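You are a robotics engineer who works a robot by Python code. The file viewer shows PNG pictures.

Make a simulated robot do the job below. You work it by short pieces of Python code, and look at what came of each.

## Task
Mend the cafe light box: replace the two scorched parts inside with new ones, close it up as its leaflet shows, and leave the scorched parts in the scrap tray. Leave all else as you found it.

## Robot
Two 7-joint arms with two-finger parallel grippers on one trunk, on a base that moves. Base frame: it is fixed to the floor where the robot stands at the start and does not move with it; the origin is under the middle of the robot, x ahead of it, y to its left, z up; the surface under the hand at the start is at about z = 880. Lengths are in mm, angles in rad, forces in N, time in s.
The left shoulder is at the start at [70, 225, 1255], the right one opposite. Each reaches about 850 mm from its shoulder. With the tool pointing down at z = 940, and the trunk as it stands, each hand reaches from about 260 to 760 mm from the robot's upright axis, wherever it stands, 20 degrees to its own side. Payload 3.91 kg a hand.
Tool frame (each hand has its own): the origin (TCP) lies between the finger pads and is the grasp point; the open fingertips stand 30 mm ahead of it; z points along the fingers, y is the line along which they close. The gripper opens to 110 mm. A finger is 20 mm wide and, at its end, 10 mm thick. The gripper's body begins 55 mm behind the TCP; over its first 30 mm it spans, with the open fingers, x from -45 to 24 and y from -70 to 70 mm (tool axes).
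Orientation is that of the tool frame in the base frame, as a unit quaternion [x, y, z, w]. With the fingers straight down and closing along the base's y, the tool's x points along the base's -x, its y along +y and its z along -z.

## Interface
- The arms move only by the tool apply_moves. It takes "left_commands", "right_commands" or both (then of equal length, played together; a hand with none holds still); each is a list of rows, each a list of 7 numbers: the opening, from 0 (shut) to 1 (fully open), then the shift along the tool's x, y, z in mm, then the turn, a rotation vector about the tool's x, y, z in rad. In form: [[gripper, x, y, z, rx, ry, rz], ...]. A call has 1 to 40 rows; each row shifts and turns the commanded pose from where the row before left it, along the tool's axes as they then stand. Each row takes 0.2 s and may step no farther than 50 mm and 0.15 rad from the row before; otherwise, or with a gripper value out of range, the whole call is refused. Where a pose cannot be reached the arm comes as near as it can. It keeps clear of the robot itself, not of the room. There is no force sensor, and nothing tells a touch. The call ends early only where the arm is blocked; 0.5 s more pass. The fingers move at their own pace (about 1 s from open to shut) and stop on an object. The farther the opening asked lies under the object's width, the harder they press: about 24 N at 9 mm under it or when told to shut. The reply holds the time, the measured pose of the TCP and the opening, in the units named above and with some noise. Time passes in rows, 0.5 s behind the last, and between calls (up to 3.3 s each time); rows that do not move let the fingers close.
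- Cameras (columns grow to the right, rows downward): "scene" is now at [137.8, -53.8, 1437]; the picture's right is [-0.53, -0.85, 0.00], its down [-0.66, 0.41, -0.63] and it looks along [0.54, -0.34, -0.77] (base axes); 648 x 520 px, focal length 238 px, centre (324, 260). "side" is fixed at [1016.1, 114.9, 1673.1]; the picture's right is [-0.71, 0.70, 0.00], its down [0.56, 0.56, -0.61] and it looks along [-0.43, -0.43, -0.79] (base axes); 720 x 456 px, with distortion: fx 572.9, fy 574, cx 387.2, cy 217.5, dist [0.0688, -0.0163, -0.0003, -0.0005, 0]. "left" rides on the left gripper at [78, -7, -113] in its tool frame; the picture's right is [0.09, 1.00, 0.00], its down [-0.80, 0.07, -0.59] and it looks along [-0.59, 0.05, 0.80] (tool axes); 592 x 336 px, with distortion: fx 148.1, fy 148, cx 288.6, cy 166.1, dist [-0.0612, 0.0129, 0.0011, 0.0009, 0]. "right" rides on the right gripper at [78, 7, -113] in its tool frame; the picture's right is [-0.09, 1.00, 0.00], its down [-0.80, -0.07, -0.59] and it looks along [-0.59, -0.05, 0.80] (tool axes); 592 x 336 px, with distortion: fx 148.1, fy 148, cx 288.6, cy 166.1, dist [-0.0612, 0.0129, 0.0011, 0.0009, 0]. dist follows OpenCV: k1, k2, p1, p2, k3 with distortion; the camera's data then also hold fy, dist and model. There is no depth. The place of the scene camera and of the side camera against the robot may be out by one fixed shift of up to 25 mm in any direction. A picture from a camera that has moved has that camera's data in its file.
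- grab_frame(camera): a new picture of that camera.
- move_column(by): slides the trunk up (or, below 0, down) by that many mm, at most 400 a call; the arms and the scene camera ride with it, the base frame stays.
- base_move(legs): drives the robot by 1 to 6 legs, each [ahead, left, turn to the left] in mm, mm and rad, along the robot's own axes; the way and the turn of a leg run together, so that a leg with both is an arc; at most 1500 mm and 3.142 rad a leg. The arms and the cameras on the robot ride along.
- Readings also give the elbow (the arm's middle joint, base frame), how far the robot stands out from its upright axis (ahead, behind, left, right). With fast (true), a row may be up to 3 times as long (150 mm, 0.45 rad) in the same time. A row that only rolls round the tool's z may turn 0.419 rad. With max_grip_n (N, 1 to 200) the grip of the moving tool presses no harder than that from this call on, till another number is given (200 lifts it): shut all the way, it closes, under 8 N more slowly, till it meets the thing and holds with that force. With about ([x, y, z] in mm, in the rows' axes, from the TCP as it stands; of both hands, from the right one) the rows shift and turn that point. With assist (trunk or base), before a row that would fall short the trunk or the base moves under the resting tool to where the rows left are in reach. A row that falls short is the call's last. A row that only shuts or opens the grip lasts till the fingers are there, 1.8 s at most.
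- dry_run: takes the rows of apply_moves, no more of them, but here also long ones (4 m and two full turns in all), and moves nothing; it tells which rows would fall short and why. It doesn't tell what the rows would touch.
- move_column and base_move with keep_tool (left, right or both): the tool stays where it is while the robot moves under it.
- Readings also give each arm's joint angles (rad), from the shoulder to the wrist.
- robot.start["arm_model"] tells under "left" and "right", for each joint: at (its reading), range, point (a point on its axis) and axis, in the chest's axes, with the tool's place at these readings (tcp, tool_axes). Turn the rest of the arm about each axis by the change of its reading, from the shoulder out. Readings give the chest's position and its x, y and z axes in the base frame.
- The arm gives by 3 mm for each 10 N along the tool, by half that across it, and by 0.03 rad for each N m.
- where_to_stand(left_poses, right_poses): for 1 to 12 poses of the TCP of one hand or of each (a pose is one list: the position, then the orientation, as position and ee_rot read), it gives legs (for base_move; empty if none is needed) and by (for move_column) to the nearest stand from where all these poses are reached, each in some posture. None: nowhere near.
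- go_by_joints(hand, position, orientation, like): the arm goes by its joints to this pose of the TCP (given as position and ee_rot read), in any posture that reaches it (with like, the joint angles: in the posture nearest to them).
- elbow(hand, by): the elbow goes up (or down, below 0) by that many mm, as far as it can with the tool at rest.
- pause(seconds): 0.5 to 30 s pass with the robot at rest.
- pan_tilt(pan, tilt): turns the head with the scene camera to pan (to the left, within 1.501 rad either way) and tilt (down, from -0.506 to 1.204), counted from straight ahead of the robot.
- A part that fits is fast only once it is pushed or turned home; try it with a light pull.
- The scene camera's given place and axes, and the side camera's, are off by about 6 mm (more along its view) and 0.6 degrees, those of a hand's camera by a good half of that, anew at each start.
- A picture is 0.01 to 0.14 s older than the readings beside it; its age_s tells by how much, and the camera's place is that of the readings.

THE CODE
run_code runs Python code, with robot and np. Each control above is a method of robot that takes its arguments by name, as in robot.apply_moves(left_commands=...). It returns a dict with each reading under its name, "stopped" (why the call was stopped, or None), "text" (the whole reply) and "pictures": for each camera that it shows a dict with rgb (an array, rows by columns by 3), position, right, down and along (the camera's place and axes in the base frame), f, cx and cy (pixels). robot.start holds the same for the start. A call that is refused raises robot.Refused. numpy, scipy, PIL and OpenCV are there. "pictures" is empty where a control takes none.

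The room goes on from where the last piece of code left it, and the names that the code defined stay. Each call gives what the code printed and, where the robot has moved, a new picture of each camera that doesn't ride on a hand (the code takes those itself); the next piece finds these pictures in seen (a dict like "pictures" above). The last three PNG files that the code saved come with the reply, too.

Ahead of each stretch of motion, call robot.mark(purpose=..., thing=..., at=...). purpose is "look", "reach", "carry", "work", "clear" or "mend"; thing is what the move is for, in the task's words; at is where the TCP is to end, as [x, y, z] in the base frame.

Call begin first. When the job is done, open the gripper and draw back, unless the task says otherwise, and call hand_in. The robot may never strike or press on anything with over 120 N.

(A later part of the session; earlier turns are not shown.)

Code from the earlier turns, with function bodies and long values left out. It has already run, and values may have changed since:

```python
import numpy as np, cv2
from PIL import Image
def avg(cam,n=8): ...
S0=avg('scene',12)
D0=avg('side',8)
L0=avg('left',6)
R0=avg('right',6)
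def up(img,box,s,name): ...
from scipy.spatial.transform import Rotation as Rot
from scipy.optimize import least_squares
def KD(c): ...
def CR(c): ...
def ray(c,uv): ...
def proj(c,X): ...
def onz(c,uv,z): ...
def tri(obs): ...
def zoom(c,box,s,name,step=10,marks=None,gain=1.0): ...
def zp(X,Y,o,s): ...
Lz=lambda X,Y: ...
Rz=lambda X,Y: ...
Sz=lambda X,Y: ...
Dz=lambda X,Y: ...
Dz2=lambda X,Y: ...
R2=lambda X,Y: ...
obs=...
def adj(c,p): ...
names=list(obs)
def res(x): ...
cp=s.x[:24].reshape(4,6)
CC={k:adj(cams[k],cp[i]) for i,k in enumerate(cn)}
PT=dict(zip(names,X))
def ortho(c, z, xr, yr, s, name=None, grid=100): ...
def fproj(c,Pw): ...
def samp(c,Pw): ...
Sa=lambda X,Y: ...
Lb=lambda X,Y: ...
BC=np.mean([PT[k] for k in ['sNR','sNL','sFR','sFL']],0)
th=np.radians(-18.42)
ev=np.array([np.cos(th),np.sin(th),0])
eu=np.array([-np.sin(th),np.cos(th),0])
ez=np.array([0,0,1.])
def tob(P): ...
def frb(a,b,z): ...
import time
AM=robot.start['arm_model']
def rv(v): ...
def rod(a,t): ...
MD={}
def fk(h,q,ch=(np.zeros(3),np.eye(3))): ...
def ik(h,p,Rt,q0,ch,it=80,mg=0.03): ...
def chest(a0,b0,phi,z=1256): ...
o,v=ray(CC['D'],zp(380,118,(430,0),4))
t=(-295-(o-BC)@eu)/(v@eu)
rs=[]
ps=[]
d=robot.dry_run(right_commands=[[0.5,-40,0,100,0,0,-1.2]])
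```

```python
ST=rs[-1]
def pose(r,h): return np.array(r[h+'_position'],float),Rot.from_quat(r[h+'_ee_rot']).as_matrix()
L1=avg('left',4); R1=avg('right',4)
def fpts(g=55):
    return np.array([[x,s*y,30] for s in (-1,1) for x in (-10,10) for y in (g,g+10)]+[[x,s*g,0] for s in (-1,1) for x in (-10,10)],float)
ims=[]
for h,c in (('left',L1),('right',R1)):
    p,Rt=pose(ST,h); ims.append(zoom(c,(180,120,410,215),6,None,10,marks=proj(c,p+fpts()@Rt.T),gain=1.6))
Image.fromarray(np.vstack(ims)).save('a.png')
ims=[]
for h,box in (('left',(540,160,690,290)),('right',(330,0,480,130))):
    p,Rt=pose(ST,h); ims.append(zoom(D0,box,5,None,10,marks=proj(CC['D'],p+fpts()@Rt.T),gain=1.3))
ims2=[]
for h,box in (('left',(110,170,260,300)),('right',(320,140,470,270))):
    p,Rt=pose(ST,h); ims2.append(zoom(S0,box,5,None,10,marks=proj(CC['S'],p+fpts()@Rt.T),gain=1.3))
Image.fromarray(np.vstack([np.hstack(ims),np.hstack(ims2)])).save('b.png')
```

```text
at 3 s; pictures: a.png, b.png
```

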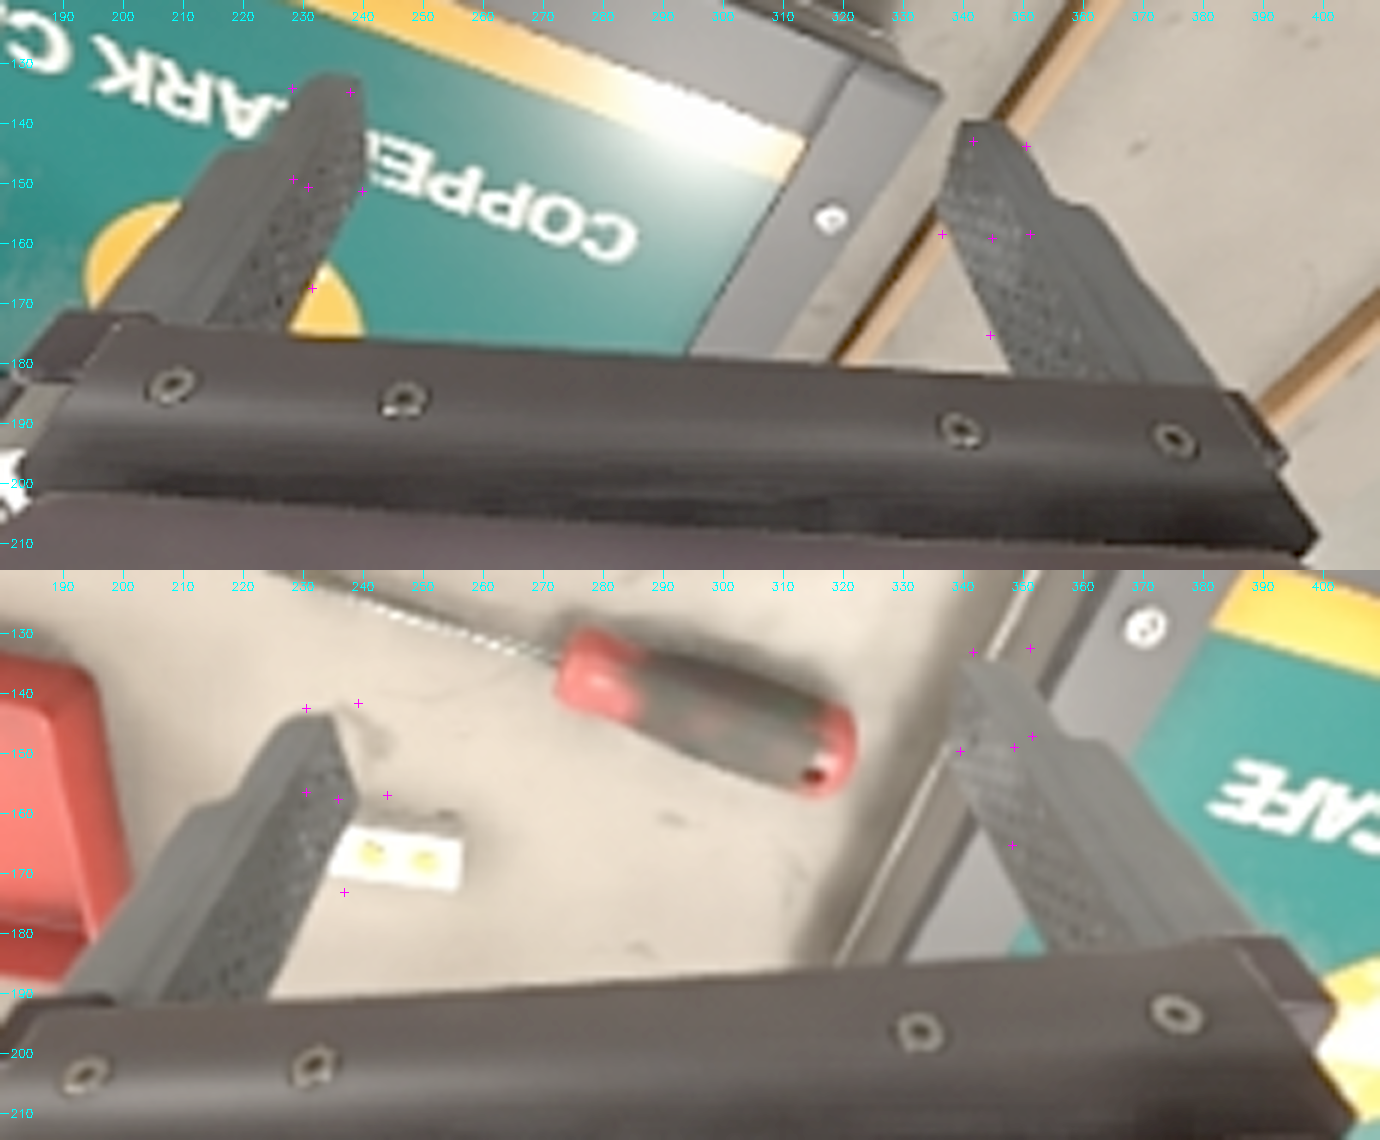

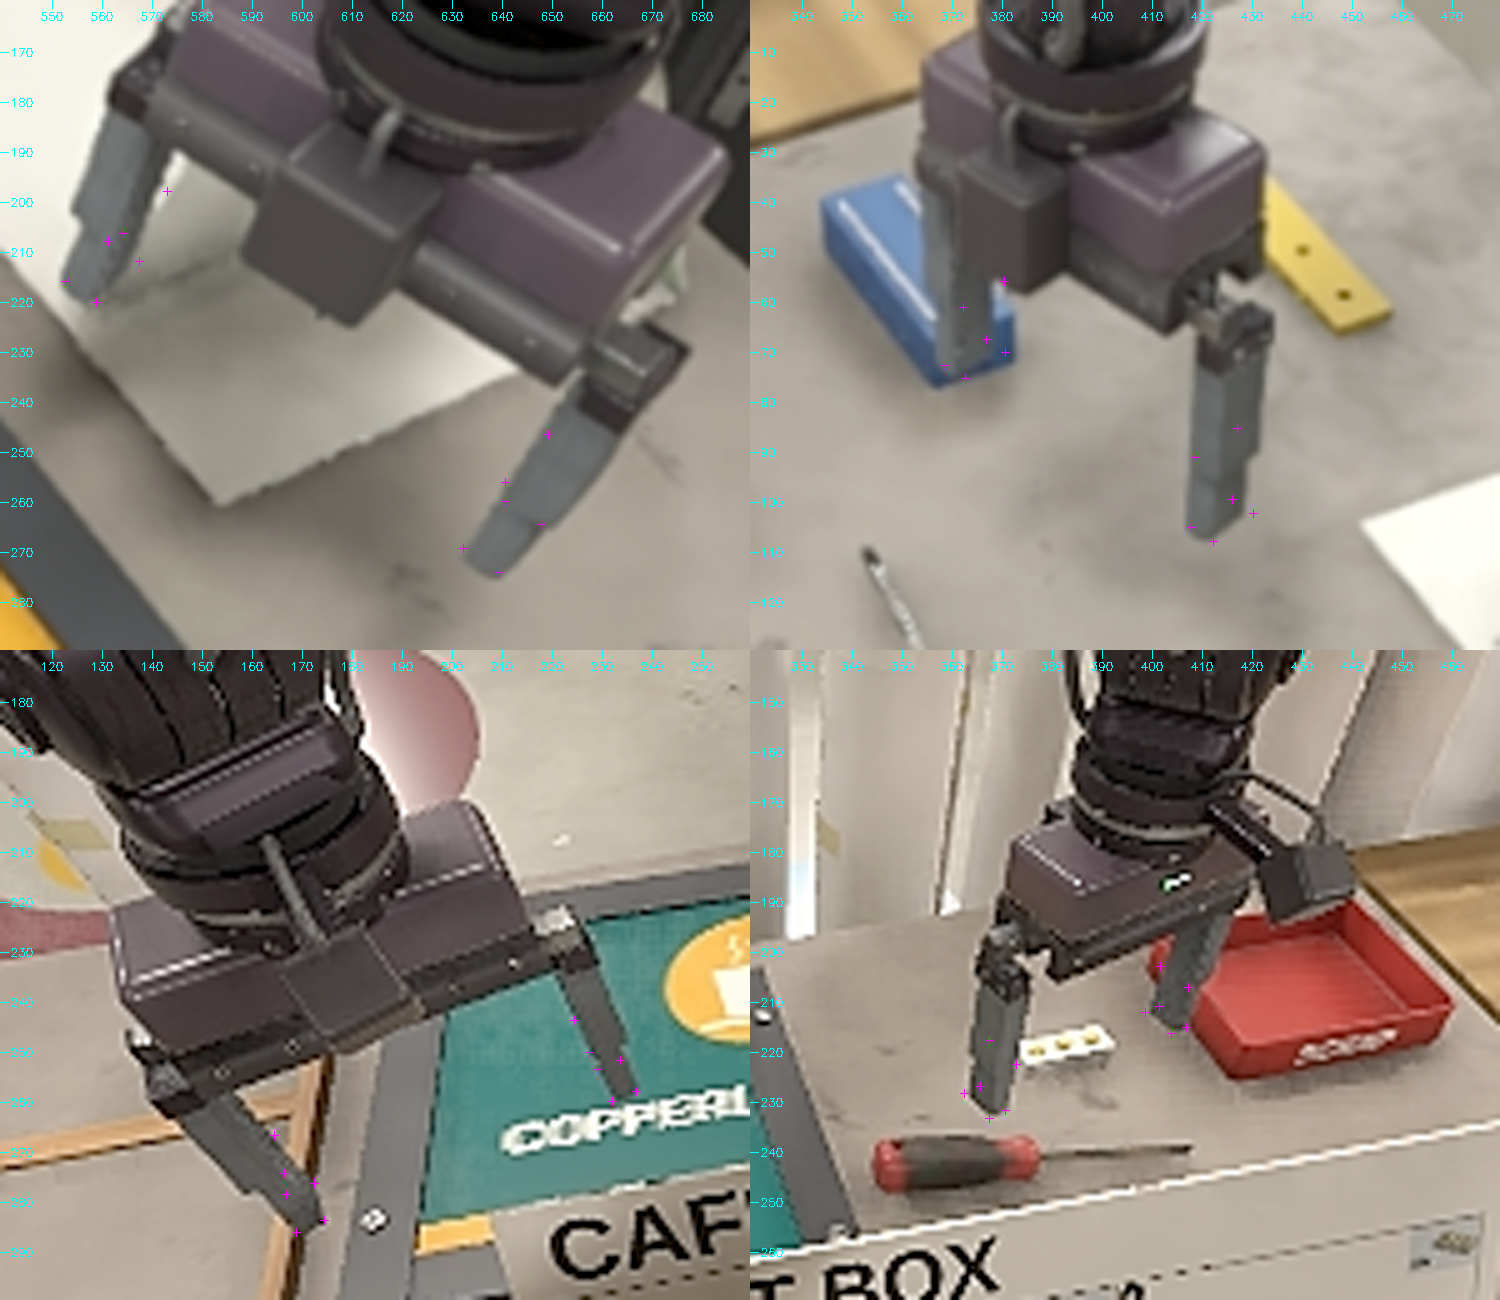

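```python
VW={}   # views
def addview(name,cam,pic,r=None):
    v=dict(cam=cam,pic=pic)
    if cam in('left','right'): v['p'],v['R']=pose(r,cam)
    VW[name]=v; return v
addview('L','left',L0,robot.start); addview('R','right',R0,robot.start); addview('S','scene',S0); addview('D','side',D0)
MOUNT={}
for h,c in (('left',L1),('right',R1)):
    p,Rt=pose(ST,h); MOUNT[h]=dict(c,position=Rt.T@(c['position']-p),right=Rt.T@c['right'],down=Rt.T@c['down'],along=Rt.T@c['along'])
CAL={'left':np.zeros(6),'right':np.zeros(6),'side':cp[3].copy(),'S':cp[2].copy()}
def mount(h,cal=None): return adj(MOUNT[h],(cal or CAL)[h])
def handcam(h,p,Rt,pic=None,cal=None):
    m=mount(h,cal); d=dict(m); d['position']=p+Rt@m['position']
    for k in('right','down','along'): d[k]=Rt@m[k]
    if pic is not None: d['rgb']=pic['rgb']
    return d
def vc(name,cal=None):
    v=VW[name]; cal=cal or CAL
    if v['cam'] in('left','right'):
        p,Rt=v['p'],v['R']
        if name in cal: p=p+cal[name][:3]; Rt=rv(cal[name][3:])@Rt
        return handcam(v['cam'],p,Rt,v['pic'],cal)
    if v['cam']=='side': return adj(v['pic'],cal['side'])
    return adj(v['pic'],cal.get(name,cal['S']))
def pj(c,X):
    u,v=fproj(c,np.atleast_2d(X)); return np.stack([u,v],-1).squeeze()
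Z6=lambda X,Y:zp(X,Y,(180,120),6)
GO={'left':[Z6(172,384),Z6(405,398),Z6(961,430),Z6(1175,440),Z6(360,77),Z6(368,172),Z6(961,122),Z6(936,207)],
    'right':[Z6(86,507),Z6(314,496),Z6(920,461),Z6(1177,444),Z6(332,145),Z6(359,232),Z6(959,89),Z6(947,170)]}
def gpts(g):
    xs,y1,y2,zs,xf,zf,yf=g
    return np.array([[xs,-y2,zs],[xs,-y1,zs],[xs,y1,zs],[xs,y2,zs],[xf,-yf,zf],[-xf,-yf,zf],[xf,yf,zf],[-xf,yf,zf]])
G=np.array([20,25,45,-60,9,29.5,55.2])
# fingertip end centres seen by the fixed cameras
TO=[]
def addtool(view,r,h,pt,uv,s=1.0): p,Rt=pose(r,h); TO.append((view,p+Rt@np.array(pt,float),np.array(uv),s))
addtool('D',ST,'left',(-8,63,30),zp(497,576,(540,160),5)); addtool('D',ST,'left',(-8,-57,30),zp(92,302,(540,160),5))
addtool('D',ST,'right',(-8,63,30),zp(1203-750,540,(330,0),5)); addtool('D',ST,'right',(-8,-57,30),zp(955-750,374,(330,0),5))
addtool('S',ST,'left',(8,63,30),zp(305,1231-650,(110,170),5)); addtool('S',ST,'left',(8,-60,30),zp(626,1099-650,(110,170),5))
addtool('S',ST,'right',(8,63,30),zp(997-750,1115-650,(320,140),5)); addtool('S',ST,'right',(8,-57,30),zp(1180-750,1030-650,(320,140),5))
del obs['neck']['D']
def BA(verbose=True):
    global G,PT,CAL
    used=sorted({k for n in obs for k in obs[n]})
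    keys=['left','right','side']+[k for k in used if VW[k]['cam']!='side']
    nm=[n for n in obs if len(obs[n])>1]
    for n in nm:
        if n not in PT: PT[n]=tri([(vc(k),uv) for k,uv in obs[n].items()])[0]
    x0=np.r_[np.concatenate([CAL.get(k,CAL['S'] if (k in VW and VW[k]['cam']=='scene') else np.zeros(6)) for k in keys]),G,np.concatenate([PT[n] for n in nm])]
    byv={k:([j for j,n in enumerate(nm) if k in obs[n]],np.array([obs[n][k] for n in nm if k in obs[n]])) for k in used}
    def un(x): return {k:x[6*i:6*i+6] for i,k in enumerate(keys)},x[6*len(keys):6*len(keys)+7],x[6*len(keys)+7:].reshape(-1,3)
    def f(x):
        cal,g,X=un(x); r=[]; cs={k:vc(k,cal) for k in used}
        for k in used:
            if len(byv[k][0]): r.append(((pj(cs[k],X[byv[k][0]])-byv[k][1])/0.35).ravel())
        for h in GO: r.append(((pj(mount(h,cal),gpts(g))-np.array(GO[h]))/np.array([.3]*4+[.7]*4)[:,None]).ravel())
        r.append((g[4:]-[9.3,29.5,55.1])/[.7,.6,.3])
        for v,Xw,uv,s_ in TO: r.append((pj(cs[v] if v in cs else vc(v,cal),Xw)-uv)/s_)
        for k in keys:
            sg=(3,.006) if k in('left','right') else (14,.01) if (k=='side' or VW[k]['cam']=='scene') else (0.3,0.0012)
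            r.append(np.r_[cal[k][:3]/sg[0],cal[k][3:]/sg[1]])
        return np.concatenate(r)
    s=least_squares(f,x0,loss='soft_l1',x_scale='jac',max_nfev=60)
    cal,G,X=un(s.x); CAL.update({k:v.copy() for k,v in cal.items()}); PT.update(dict(zip(nm,X.copy())))
    if verbose:
        print('cost',s.cost,'G',G)
        for k in keys: print(k,CAL[k][:3].round(2),(CAL[k][3:]*1000).round(1))
        for h in GO: print(h,(pj(mount(h),gpts(G))-np.array(GO[h])).round(1).tolist())
        print('tool',[(pj(vc(v),Xw)-uv).round(1).tolist() for v,Xw,uv,s_ in TO])
        for n in nm: print(n,tob(PT[n]).round(1),[(k,np.round(pj(vc(k),PT[n])-uv,1).tolist()) for k,uv in obs[n].items() if np.abs(pj(vc(k),PT[n])-uv).max()>0.6])
BA()
print(mount('left')['position'],mount('right')['position'])
```

```text
cost 27.542152621011105 G [ 22.556  24.849  45.381 -63.952   9.383  29.267  55.266]
left [ 0.31  1.3  -8.33] [ 3.4 -4.3 11.4]
right [-0.65  3.2   2.38] [-0.9  2.5 -4.3]
side [-3.15 -9.94 -8.02] [ 1.2 -1.  -2.2]
L [ 0.06 -0.06  0.15] [-0.4 -0.3 -0.3]
R [-0.04  0.04 -0.07] [-0.3  0.2  0.5]
S [ 13.99  -5.51 -13.56] [-0.9 14.3  1.2]
left [[0.1, -0.0], [-0.1, 0.1], [-0.1, -0.1], [0.0, 0.1], [0.2, 0.0], [0.7, -0.7], [0.3, -0.3], [0.1, -0.3]]
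right [[-0.1, -0.1], [0.0, -0.0], [0.1, 0.1], [-0.0, -0.0], [0.1, -0.3], [0.3, -0.2], [-0.1, 0.9], [0.0, 3.0]]
tool [[-0.4, -0.5], [-0.5, -0.0], [0.3, -0.6], [0.1, -0.4], [-0.6, -0.1], [-0.1, -0.5], [-0.4, 0.0], [-0.7, 0.1]]
sNR [ -92.3 -190.8  938.6] []
sNL [-92.1 191.7 938.5] []
sFR [  87.7 -191.   937.8] []
sFL [ 87.5 191.4 938.1] []
cNR [-145.6 -202.7  934.7] []
cNL [-145.9  203.4  935.7] []
cFR [ 140.  -203.3  932.4] []
cFL [142.4 204.2 933.3] []
bandR [ -94.8 -169.3  932.3] []
bandL [-95.1 172.2 932.4] [('L', [0.8, 0.2])]
tip [ -33.5 -437.6  885.4] []
neck [ -28.7 -336.3  898.8] []
led1 [  69.3 -411.7  893.7] []
led2 [  67.9 -392.1  893.5] []
led3 [  66.1 -372.2  893.3] []
standL [-220.4   54.2  882.8] []
[  78.734   -6.981 -119.791] [  77.552    8.126 -112.213]
at 3 s; pictures: none, as the robot has not moved
```

```python
def Rtool(z,x):
    z=np.array(z,float); z/=np.linalg.norm(z); x=np.array(x,float); x=x-z*(x@z); x/=np.linalg.norm(x)
    return np.stack([x,np.cross(z,x),z],1)
def dirb(deg): d=np.radians(deg); return np.cos(d)*ev+np.sin(d)*eu     # 0=away, 90=left
def Rdown(deg): return Rtool(-ez,dirb(deg))     # camera side points to deg
# obstacles as point clouds (box axes)
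lp=[]
for t in np.linspace(0,1,21):
    for b in np.linspace(-370,54,29): lp.append(frb(-415+t*154,b,882+t*262))
for b in (-285,-29):
    for t in np.linspace(0,1,14): lp.append(frb(-230-t*75,b,882+t*195))
from scipy.spatial import cKDTree
LEAF=cKDTree(np.array(lp))
def body(h,q,ch):
    P_,R_,pts,axs=fk(h,q,ch); S=[]
    for (A,B,r0,r1,n) in ((pts[1],pts[3],65,60,6),(pts[3],pts[4],60,52,7),(pts[4],pts[5],52,52,2),(pts[5],P_-R_[:,2]*105,52,45,3)):
        for t in np.linspace(0,1,n): S.append(np.r_[A+(B-A)*t,r0+(r1-r0)*t])
    for p,r in (((0,45,-80),33),((0,-45,-80),33),((-25,0,-75),28),((85,0,-118),28),((55,0,-130),18)): S.append(np.r_[P_+R_@np.array(p,float),r])
    return np.array(S)
def clr(h,q,ch):
    S=body(h,q,ch); return (LEAF.query(S[:,:3])[0]-S[:,3]).min()
def clr2(ql,qr,ch):
    A=body('left',ql,ch);B=body('right',qr,ch)
    return (np.linalg.norm(A[:,None,:3]-B[None,:,:3],axis=2)-A[:,None,3]-B[None,:,3]).min()
def chr_(r): return np.array(r['chest position'],float),np.array(r['chest axes'],float).T
qL=np.array(ST['left_joint angles']); qR=np.array(ST['right_joint angles'])
print(fk('left',qL,chr_(ST))[0],fk('right',qR,chr_(ST))[0],clr('left',qL,chr_(ST)),clr('right',qR,chr_(ST)))
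SC={k:tob(PT['s'+k]) for k in ('NR','NL','FR','FL')}
for a0,b0,phi,z in [(-637,-49.5,18.4,1256),(-610,-200,-10,1300),(-610,-200,-20,1300),(-610,-160,-20,1350),(-600,-170,-15,1330),(-620,-150,-28,1330)]:
    ch=chest(a0,b0,np.radians(phi),z); print('stand',a0,b0,phi,z)
    for k,s_ in SC.items():
        q,e,er=ik('left',frb(s_[0],s_[1],1105),Rdown(0+phi),np.r_[qL[:6],0],ch); print('  L',k,q.round(2),round(e,1),round(clr('left',q,ch)))
    q,e,er=ik('right',frb(-28,-324,914),Rdown(-93),np.r_[qR[:6],.9],ch); print('  R pick',q.round(2),round(e,1),round(clr('right',q,ch)))
    q,e,er=ik('right',frb(0,-189,962),Rdown(180),np.r_[qR[:6],1.5],ch); print('  R frame',q.round(2),round(e,1),round(clr('right',q,ch)))
    q,e,er=ik('left',frb(0,189,962),Rdown(180),np.r_[qL[:6],2.5],ch); print('  L frame',q.round(2),round(e,1),round(clr('left',q,ch)))
    q,e,er=ik('left',frb(135,0,945),Rdown(90),np.r_[qL[:6],1.5],ch); print('  L notch',q.round(2),round(e,1),round(clr('left',q,ch)))
    q,e,er=ik('right',frb(-135,0,945),Rdown(-90),np.r_[qR[:6],0],ch); print('  R notch',q.round(2),round(e,1),round(clr('right',q,ch)))
```

```text
[ 507.257   -6.685 1079.586] [ 448.031 -433.682 1048.583] 35.962429733438704 79.64011878615239
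stand -637 -49.5 18.4 1256
  L NR [ 1.82 -0.37 -1.53  0.97 -1.44  0.21 -0.18] 85.0 61
  L NL [ 2.    0.03 -2.08  0.96 -1.44  0.63 -0.71] 0.0 170
  L FR [ 2.   -0.37 -2.54  0.71 -0.06  1.08  0.48] 180.5 141
  L FL [ 1.93 -0.24 -2.54  0.56 -0.75  1.18 -0.28] 101.5 170
  R pick [-1.02  2.27  0.33  1.47 -0.8   0.42  0.92] 0.0 100
  R frame [-1.12  2.5   0.63  1.38 -0.98  0.47  2.6 ] 0.0 124
  L frame [ 1.7  -0.25 -2.54  0.56 -0.94  0.92  2.33] 29.7 106
  L notch [ 1.59 -0.37 -2.54  0.38 -0.58  0.87  1.04] 128.7 60
  R notch [-1.12  2.54  0.88  1.89 -0.95  0.21  1.56] 45.4 60
stand -610 -200 -10 1300
  L NR [ 1.96  0.41 -1.9   1.57 -1.41  0.36 -0.43] 0.0 121
  L NL [ 2.45  1.18 -2.54  1.59 -1.44  0.3  -1.3 ] 13.0 162
  L FR [ 1.91 -0.06 -2.54  0.68 -1.08  0.97 -0.73] 17.9 158
  L FL [ 1.72  0.42 -2.54  0.2  -1.44  0.93 -1.81] 13.7 117
  R pick [-1.12  2.54  0.78  1.83 -0.68  0.17  1.08] 161.0 78
  R frame [-1.12  2.54  0.9   1.79 -0.62  0.28  2.59] 227.3 33
  L frame [ 1.71  0.94 -2.14  1.07 -1.2   0.29  1.9 ] 0.0 148
  L notch [ 1.47  0.14 -2.54  0.25 -0.98  0.9   0.65] 25.1 59
  R notch [-1.12  2.54  1.17  2.31 -0.8  -0.1   1.48] 297.2 -12
stand -610 -200 -20 1300
  L NR [ 2.    0.68 -1.93  1.77 -1.44  0.31 -0.53] 0.0 122
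  L NL [ 2.45  1.41 -2.54  1.5  -1.44  0.14 -1.53] 95.0 164
  L FR [ 1.87  0.2  -2.28  0.66 -1.41  0.68 -1.17] 0.0 142
  L FL [ 1.95  0.79 -2.54  0.55 -1.44  0.72 -1.89] 0.6 139
  R pick [-1.12  2.54  0.97  2.03 -0.81 -0.05  1.05] 215.7 39
  R frame [-1.12  2.54  0.92  1.87 -0.52  0.25  2.46] 288.4 52
  L frame [ 1.78  1.28 -2.14  1.21 -1.25  0.18  1.86] 0.0 137
  L notch [ 1.48  0.37 -2.49  0.3  -1.08  0.85  0.55] 0.0 67
  R notch [-1.12  2.54  1.24  2.4  -0.79 -0.1   1.42] 346.6 6
stand -610 -160 -20 1350
  L NR [ 1.89  0.56 -1.96  1.68 -1.33  0.25 -0.47] 0.0 122
  L NL [ 2.42  1.39 -2.54  1.64 -1.44  0.13 -1.39] 134.8 173
  L FR [ 1.74  0.07 -2.35  0.52 -1.32  0.75 -1.1 ] 0.0 170
  L FL [ 1.87  0.86 -2.3   0.72 -1.38  0.5  -1.73] 0.0 184
  R pick [-1.12  2.54  0.85  1.94 -0.73  0.02  0.97] 223.5 34
  R frame [-1.12  2.54  1.01  2.03 -0.74  0.02  2.6 ] 276.1 26
  L frame [ 1.66  1.2  -2.16  1.24 -1.1   0.18  2.  ] 0.0 181
  L notch [ 1.4   0.3  -2.54  0.3  -0.9   0.85  0.75] 3.9 96
  R notch [-1.12  2.54  1.13  2.36 -0.76 -0.1   1.35] 340.3 28
stand -600 -170 -15 1330
  L NR [ 1.91  0.46 -1.91  1.65 -1.36  0.29 -0.4 ] 0.0 121
  L NL [ 2.44  1.33 -2.54  1.69 -1.44  0.17 -1.3 ] 32.5 165
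  L FR [ 1.74 -0.1  -2.5   0.39 -1.32  0.93 -1.04] 0.0 150
  L FL [ 1.87  0.72 -2.34  0.65 -1.4   0.58 -1.68] 0.0 169
  R pick [-1.12  2.54  0.82  1.92 -0.73  0.04  1.05] 184.2 45
  R frame [-1.12  2.54  0.84  1.83 -0.54  0.24  2.49] 252.2 28
  L frame [ 1.69  1.1  -2.14  1.24 -1.15  0.2   1.99] 0.0 171
  L notch [ 1.37  0.16 -2.54  0.15 -1.01  0.91  0.64] 8.3 67
  R notch [-1.12  2.54  1.13  2.35 -0.77 -0.11  1.41] 310.5 10
stand -620 -150 -28 1330
  L NR [ 1.96  0.75 -1.97  1.77 -1.39  0.25 -0.58] 0.0 120
  L NL [ 0.74  1.91 -0.85  1.84 -1.43  0.22 -1.54] 0.0 149
  L FR [ 1.84  0.34 -2.26  0.75 -1.35  0.6  -1.18] 0.0 162
  L FL [ 2.11  1.05 -2.54  0.86 -1.38  0.51 -1.84] 0.0 170
  R pick [-1.12  2.54  0.95  2.01 -0.75 -0.02  0.9 ] 260.7 22
  R frame [-1.12  2.54  0.9   1.93 -0.48  0.18  2.36] 330.1 4
  L frame [ 1.75  1.43 -2.15  1.32 -1.19  0.12  1.96] 0.0 162
  L notch [ 1.47  0.55 -2.32  0.45 -1.07  0.65  0.6 ] 0.0 101
  R notch [-1.12  2.54  1.2   2.41 -0.76 -0.1   1.29] 366.0 46
at 3 s; pictures: none, as the robot has not moved
```

```python
def vfk(h,Q,ch):
    m=MD[h]; n=len(Q); Rr=np.tile(ch[1],(n,1,1)); t=np.tile(ch[0],(n,1)).astype(float); pts=np.zeros((n,7,3)); axs=np.zeros((n,7,3))
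    for i in range(7):
        a=m['ax'][i]; K=np.array([[0,-a[2],a[1]],[a[2],0,-a[0]],[-a[1],a[0],0]]); d=(Q[:,i]-m['at'][i])[:,None,None]
        pts[:,i]=Rr@m['pt'][i]+t; axs[:,i]=Rr@a
        Ri=np.eye(3)+np.sin(d)*K+(1-np.cos(d))*(K@K)
        t=t+np.einsum('nij,nj->ni',Rr,m['pt'][i]-Ri@m['pt'][i]); Rr=Rr@Ri
    return Rr@m['tcp']+t,Rr@m['R'],pts,axs
rng=np.random.default_rng(0)
def iks(h,p,Rt,ch,n=80,it=45,mg=0.04,Q=None,free7=False):
    m=MD[h]; lo=m['rng'][:,0]+mg; hi=m['rng'][:,1]-mg
    if free7: lo=lo.copy();hi=hi.copy();lo[6]=-9;hi[6]=9
    if Q is None: Q=np.random.default_rng(1).uniform(np.maximum(lo,-3),np.minimum(hi,3),(n,7))
    for k in range(it):
        P_,R_,pts,axs=vfk(h,Q,ch)
        e=np.hstack([(p-P_)/300,Rot.from_matrix(Rt@R_.transpose(0,2,1)).as_rotvec()])
        J=np.concatenate([np.cross(axs,P_[:,None]-pts)/300,axs],2).transpose(0,2,1); w=np.ones_like(Q)
        for _ in range(3):
            Jw=J*w[:,None,:]; dq=np.einsum('nij,ni->nj',Jw,np.linalg.solve(Jw@Jw.transpose(0,2,1)+1e-3*np.eye(6),e[...,None])[...,0])
            w=np.where(((Q<=lo+1e-6)&(dq<0))|((Q>=hi-1e-6)&(dq>0)),0,w)
        dq*=np.minimum(1,0.5/np.maximum(1e-9,np.abs(dq).max(1)))[:,None]; Q=np.clip(Q+dq,lo,hi)
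    ok=np.linalg.norm(e,axis=1)<3e-3
    return Q[ok]
def margin(h,Q,n=6): m=MD[h]; return np.minimum(Q-m['rng'][:,0],m['rng'][:,1]-Q)[:,:n].min(1)
def rep(h,p,Rt,ch,lab=''):
    Q=iks(h,p,Rt,ch)
    out=[]
    if len(Q):
        c=np.array([clr(h,q,ch) for q in Q]); ez_=vfk(h,Q,ch)[2][:,3,2]
        for fam,sel in (('A',Q[:,1]<1.57),('B',Q[:,1]>=1.57)):
            s=np.where(sel&(c>10))[0]
            if len(s):
                i=s[np.argmax(np.minimum(margin(h,Q[s]),c[s]/100))]; out.append(f"{fam} {Q[i].round(2)} m{margin(h,Q[i:i+1])[0]:.2f} clr{c[i]:.0f} ez{ez_[i]:.0f}")
    print('  ',lab,h,len(Q),' | '.join(out))
def survey(a0,b0,phi,z):
    ch=chest(a0,b0,np.radians(phi),z); print('stand',a0,b0,phi,z)
    for k,s_ in SC.items(): rep('left',frb(s_[0],s_[1],1105),Rdown(phi),ch,k)
    rep('right',frb(-28,-324,914),Rdown(-93),ch,'pick')
    rep('right',frb(0,-189,962),Rdown(180),ch,'frame'); rep('left',frb(0,189,962),Rdown(180),ch,'frame')
    rep('left',frb(135,0,945),Rdown(90),ch,'notch'); rep('right',frb(-135,0,945),Rdown(-90),ch,'notch')
t=time.time()
for s_ in [(-610,-170,-15,1330),(-600,-170,-15,1380),(-600,-100,-22,1380),(-600,0,0,1330)]: survey(*s_)
print(time.time()-t)
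```

```text
stand -610 -170 -15 1330
   NR left 15 A [ 2.12  0.36 -2.23  1.67 -1.09  0.47 -0.32] m0.34 clr121 ez1471
   NL left 31 A [ 2.03 -0.11  1.92  1.78  1.18  0.39 -0.09] m0.28 clr155 ez1457 | B [-0.28  2.15 -0.07  1.8  -1.06  0.45 -1.16] m0.41 clr155 ez1480
   FR left 21 A [ 1.34 -0.02  0.17  0.29 -1.23 -1.76 -1.93] m0.24 clr88 ez1283
   FL left 37 A [1.88 0.38 2.3  0.69 1.21 0.83 0.45] m0.26 clr171 ez1400 | B [-1.11  2.53  0.27  0.84 -0.95  0.93 -1.29] m0.04 clr189 ez1423
   pick right 40 A [ 1.45 -0.29 -2.43  0.51 -0.98  0.62  0.83] m0.12 clr50 ez1283
   frame right 0 
   frame left 48 A [ 1.71  0.13  2.19  1.23  1.    0.34 -2.73] m0.37 clr148 ez1362 | B [-1.07  2.46 -0.03  1.35 -0.34  0.59  2.58] m0.08 clr186 ez1425
   notch left 17 A [ 1.1   0.27  0.01  0.28 -0.57 -1.37 -0.99] m0.24 clr34 ez1219
   notch right 0 
stand -600 -170 -15 1380
   NR left 16 A [ 1.99  0.38 -2.2   1.68 -1.07  0.34 -0.31] m0.37 clr121 ez1487
   NL left 33 A [ 2.03 -0.05  2.08  1.82  1.    0.34 -0.17] m0.35 clr155 ez1505 | B [-0.37  2.08 -0.09  1.82 -0.98  0.35 -1.14] m0.48 clr155 ez1509
   FR left 40 A [ 1.24 -0.01  0.06  0.34 -1.27 -1.64 -1.88] m0.19 clr114 ez1304
   FL left 60 A [1.8  0.33 2.25 0.78 1.15 0.68 0.39] m0.31 clr207 ez1431 | B [-1.11  2.51  0.15  0.98 -0.66  0.88 -1.05] m0.04 clr230 ez1471
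   pick right 35 A [ 1.21 -0.35  2.28  0.13  0.98  0.71  2.8 ] m0.05 clr39 ez1268
   frame right 0 
   frame left 41 A [ 1.52  0.1   2.09  1.14  1.08  0.16 -2.61] m0.39 clr158 ez1356
   notch left 18 A [ 0.99  0.16  0.14  0.35  0.15 -1.34 -1.66] m0.31 clr44 ez1234
   notch right 0 
stand -600 -100 -22 1380
   NR left 15 A [ 1.98  0.35 -2.2   1.64 -1.07  0.36 -0.32] m0.37 clr122 ez1486
   NL left 36 A [ 1.97 -0.16  1.99  1.97  1.09  0.24 -0.21] m0.25 clr151 ez1491 | B [-0.19  2.12 -0.27  1.99 -0.91  0.31 -1.07] m0.44 clr151 ez1526
   FR left 40 A [ 1.23  0.01  0.09  0.37 -1.26 -1.66 -1.93] m0.21 clr113 ez1300
   FL left 41 A [1.85 0.21 2.13 1.08 1.14 0.53 0.25] m0.33 clr212 ez1452 | B [-0.97  2.39  0.18  1.19 -0.79  0.72 -1.15] m0.18 clr233 ez1490
   pick right 18 A [ 1.06 -0.28 -0.4   0.12 -0.54 -1.13 -0.97] m0.09 clr14 ez1257
   frame right 0 
   frame left 49 A [ 1.52  0.02  2.06  1.34  1.09  0.06 -2.58] m0.38 clr161 ez1358 | B [-1.11  2.4  -0.04  1.48 -0.3   0.42  2.7 ] m0.04 clr203 ez1460
   notch left 20 A [ 0.99  0.09  0.28  0.37  0.73 -1.29 -2.13] m0.34 clr51 ez1233
   notch right 0 
stand -600 0 0 1330
   NR left 0 
   NL left 27 A [ 2.13  0.57 -2.24  1.7  -1.17  0.42 -0.51] m0.30 clr164 ez1458 | B [-1.11  2.53  1.04  1.68 -1.28  0.34 -0.55] m0.04 clr164 ez1435
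   FR left 0 
   FL left 21 A [ 1.31  0.02  0.19  0.35 -1.12 -1.77 -2.09] m0.23 clr165 ez1274
   pick right 39 A [ 1.56  0.61 -2.19  1.09 -1.01  0.27  0.6 ] m0.38 clr85 ez1318
   frame right 34 A [ 1.65  0.33 -2.18  1.06 -1.08  0.34  2.36] m0.38 clr127 ez1342
   frame left 34 A [ 1.65  0.32 -2.18  1.06 -1.08  0.34  2.37] m0.38 clr203 ez1341
   notch left 0 
   notch right 28 A [ 1.69  0.08 -2.16  1.48 -1.    0.17  1.42] m0.41 clr69 ez1356
5.647375106811523
at 3 s; pictures: none, as the robot has not moved
```

```python
from scipy.interpolate import CubicSpline, PchipInterpolator
from scipy.spatial.transform import Slerp, RotationSpline
GRIP={'left':1.0,'right':1.0}
def cur(h): return pose(ST,h)
def chaikin(Pn,n=3):
    for _ in range(n):
        if len(Pn)<3: break
        Q=[Pn[0]]
        for i in range(len(Pn)-1):
            a,b=Pn[i],Pn[i+1]
            if i>0: Q.append(.75*a+.25*b)
            if i<len(Pn)-2: Q.append(.25*a+.75*b)
        Q.append(Pn[-1]); Pn=np.array(Q)
    return Pn
def densepath(p0,R0,wps,v,w,smooth=3):
    # wps: list of (p,R); corners are rounded; returns dense poses with cumulative 'row' cost
    ps=[p0]+[np.array(x[0],float) for x in wps]; Rs=[R0]
    for x in wps: Rs.append(Rs[-1] if x[1] is None else x[1])
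    K=chaikin(np.hstack([np.array(ps),np.arange(len(ps))[:,None]]),smooth)
    t=np.linspace(0,len(K)-1,40*len(K)); D=np.stack([np.interp(t,np.arange(len(K)),K[:,i]) for i in range(4)],1)
    sl=Slerp(np.arange(len(ps)),Rot.from_matrix(np.array(Rs))); Rd=sl(np.clip(D[:,3],0,len(ps)-1))
    c=np.maximum(np.linalg.norm(np.diff(D[:,:3],axis=0),axis=1)/v,(Rd[:-1].inv()*Rd[1:]).magnitude()/w)
    return D,sl,np.r_[0,np.cumsum(c+1e-9)]
def prof(n):
    v=np.ones(n); ramp=[.35,.75] if n>=6 else [.55] if n>=3 else []
    for i,r in enumerate(ramp): v[i]=r; v[-1-i]=r
    return np.r_[0,np.cumsum(v)]
def nrows(c):
    n=1
    while prof(n)[-1]<c: n+=1
    return n
def mkposes(path,n):
    D,sl,c=path; s=prof(n); s=s/s[-1]*c[-1]
    X=np.stack([np.interp(s,c,D[:,i]) for i in range(4)],1)
    return X[:,:3],sl(np.clip(X[:,3],0,sl.times[-1])).as_matrix()
def torows(Ps,Rs,g):
    g=np.broadcast_to(g,(len(Ps)-1,))
    return [[float(g[i])]+[float(x) for x in Rs[i].T@(Ps[i+1]-Ps[i])]+[float(x) for x in Rot.from_matrix(Rs[i].T@Rs[i+1]).as_rotvec()] for i in range(len(Ps)-1)]
def plan(left=None,right=None,gl=None,gr=None,v=40,w=0.135,smooth=3,start=None):
    W={h:x for h,x in (('left',left),('right',right)) if x is not None}
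    paths={h:densepath(*((start or {}).get(h) or cur(h)),W[h],v,w,smooth) for h in W}
    n=max(nrows(p[2][-1]) for p in paths.values()); out={}
    for h in W:
        g={'left':gl,'right':gr}[h]; out[h+'_commands']=torows(*mkposes(paths[h],n),GRIP[h] if g is None else g)
    return out
def show(r=None):
    r=r or ST
    for h in('left','right'):
        p,Rt=pose(r,h); B=np.stack([ev,eu,ez]); zt=B@Rt[:,2]; xt=B@Rt[:,0]
        print(h,'box',tob(p).round(1),'z',zt.round(3),'xdir %.1f'%np.degrees(np.arctan2(xt[1],xt[0])),'gap',r[h+'_finger_gap'],'q',np.round(r[h+'_joint angles'],2),'clr %.0f'%clr(h,np.array(r[h+'_joint angles']),chr_(r)))
    b=r['robot x, y, heading']; print('base',tob([b[0],b[1],0])[:2].round(1),'phi %.1f'%np.degrees(b[2]-th),'chest z',r['chest position'][2],'t',r['clock'],'stopped',r['stopped'])
def run(cmds,quiet=False,**kw):
    global ST
    n=len(next(iter(cmds.values())))
    for i in range(0,n,40):
        r=robot.apply_moves(**{k:v[i:i+40] for k,v in cmds.items()},**kw); ST=r
        for k,v in cmds.items(): GRIP[k.split('_')[0]]=v[min(i+39,n-1)][0]
        if r['stopped']: print('STOPPED',r['text']); break
    if not quiet: show()
    return r
def dry(cmds,**kw):
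    t=robot.dry_run(**cmds,**kw)['text']; print(len(next(iter(cmds.values()))),'rows:',t); return t.startswith('every row')
def snap(name,cam,n=3):
    pic=avg(cam,n); addview(name,cam,pic,ST); return vc(name)
def mark(purpose,thing,at): robot.mark(purpose=purpose,thing=thing,at=[float(x) for x in at])
sd=PT['tip']-PT['neck']; sdang=np.degrees(np.arctan2(sd@eu,sd@ev)); print(sdang)
gp=PT['neck']-dirb(sdang)*12
pre=np.r_[gp[:2],975]
c=plan(right=[(pre,Rdown(sdang))],gr=0.5)
if dry(c):
    mark('reach','screwdriver',pre); r=run(c); print(r['text']); print('err',cur('right')[0]-pre)
    c=snap('R2','right'); zoom(c,(0,0,592,336),2.5,'a.png',20,marks=pj(c,np.array([PT[n] for n in PT])))
```

```text
-92.73249760251413
11 rows: every row is in reach
left box [-148.7  103.8 1076.3] z [-0.003  0.001 -1.   ] xdir -161.6 gap 109.9 q [ 1.94  0.11 -1.81  1.35 -1.46  0.4   2.79] clr 36
right box [ -29.6 -322.8  975.3] z [-0.001 -0.002 -1.   ] xdir -92.6 gap 54.8 q [-0.74  2.37  0.11  1.59 -0.75  0.54  1.  ] clr 137
base [-639.2  -49.7] phi 18.4 chest z 1256.0 t 5.7 stopped None
clock: 5.7
left_position: [511.8, -8.8, 1076.3]
left_ee_rot: [0.0, 1.0, 0.001, -0.001]
left_finger_gap: 109.9
left_joint angles: [1.937, 0.108, -1.808, 1.346, -1.463, 0.396, 2.786]
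left_elbow: [351.5, 239.0, 1357.2]
right_position: [490.0, -451.2, 975.3]
right_ee_rot: [-0.566, 0.824, 0.0, -0.001]
right_finger_gap: 54.8
right_joint angles: [-0.744, 2.372, 0.113, 1.593, -0.75, 0.536, 0.995]
right_elbow: [234.1, -431.2, 1399.4]
right joints allow a turn about the tool's z of: [2.269, -4.189]
trunk travel left (down, up): [-750.0, 190.0]
robot x, y, heading: [-2.1, 0.5, 0.0]
stands out: [560.0, 265.0, 305.0, 549.0]
chest position: [5.9, -1.9, 1256.0]
chest axes: [[1.0, 0.0, -0.0045], [0.0, 1.0, 0.0019], [0.0045, -0.0019, 1.0]]
head pan, tilt: [-0.557, 0.88]
err [-0.914  1.934  0.3  ]
at 6 s; pictures: scene, side, a.png
```

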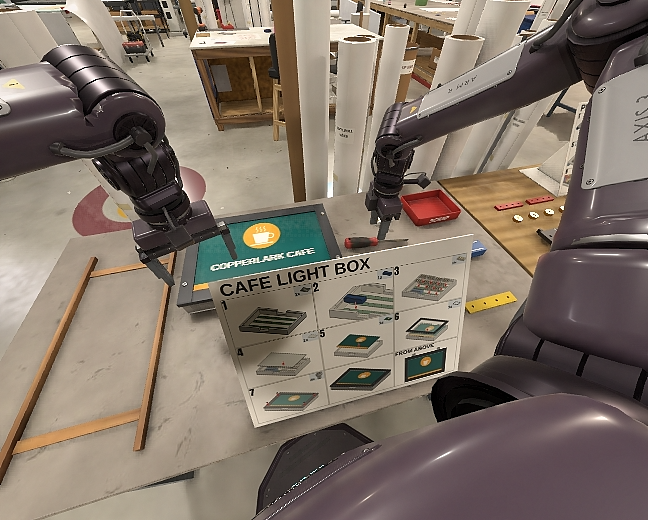

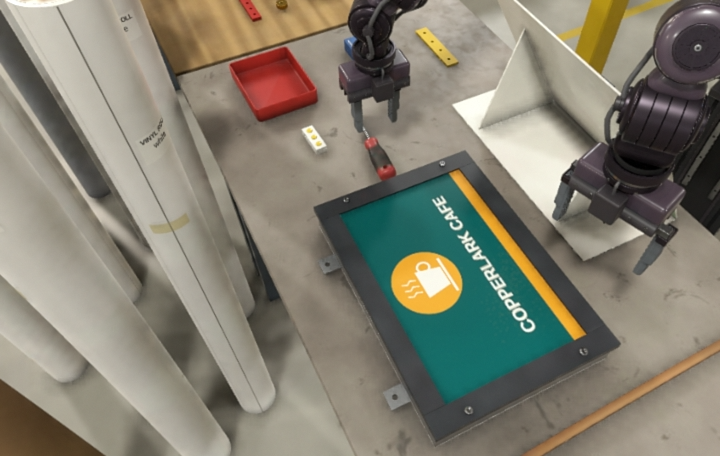

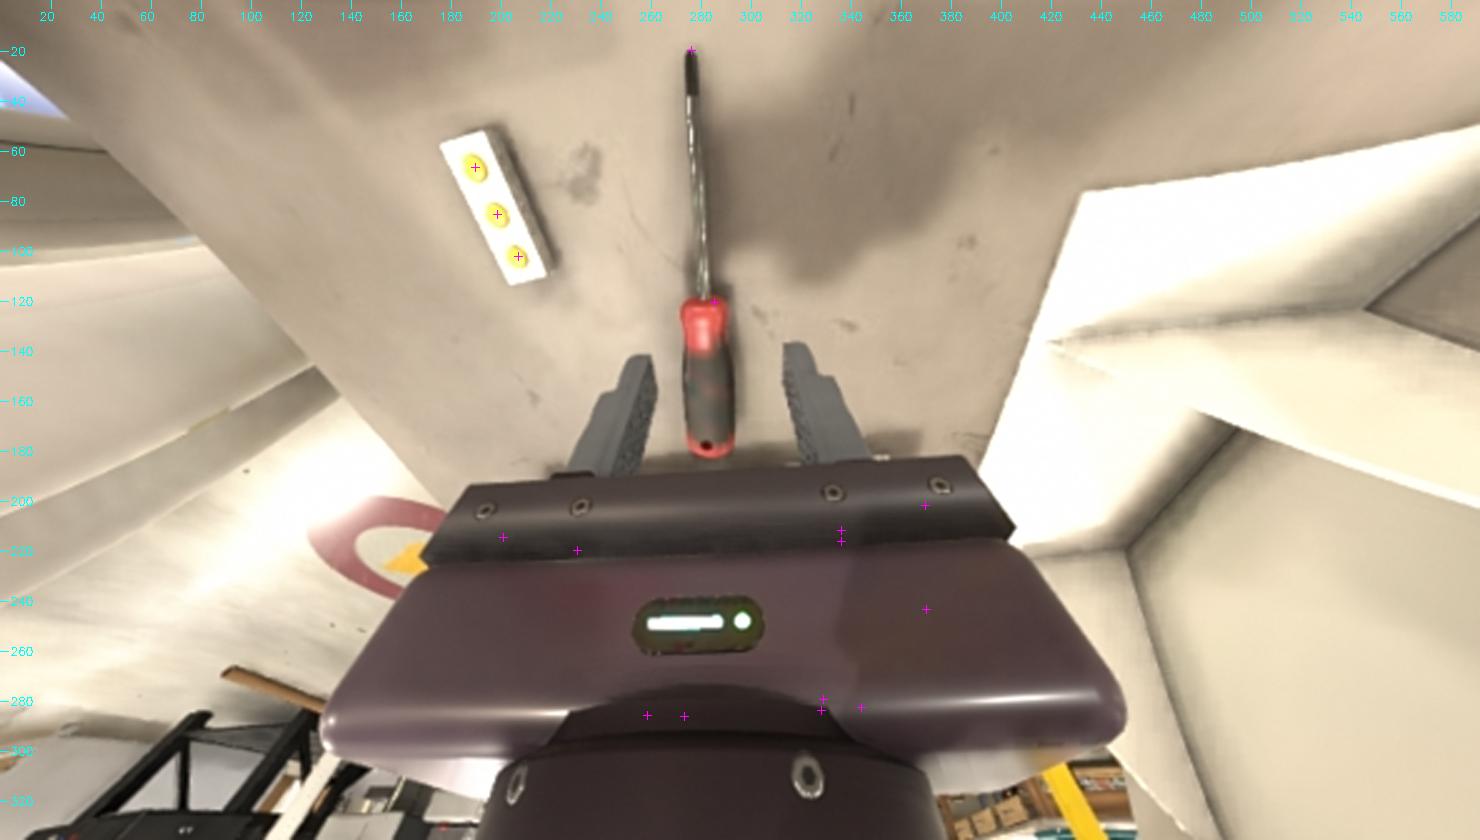

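```python
c=vc('R2'); a=zoom(c,(250,10,320,190),7,None,10,gain=1.2); b=zoom(c,(165,10,235,190),7,None,10)
Image.fromarray(np.hstack([a,b])).save('a.png')
a=zoom(R0,(215,105,330,165),10,None,10); b=zoom(L0,(0,55,115,120),10,None,10)
Image.fromarray(np.vstack([a,b])).save('b.png')
D2=snap('D2','side')
a=zoom(D2,(330,0,470,80),8,None,10); b=zoom(D0,(330,100,470,190),8,None,10)
Image.fromarray(np.vstack([a,b])).save('c.png')
```

```text
at 6 s; pictures: a.png, b.png, c.png
```

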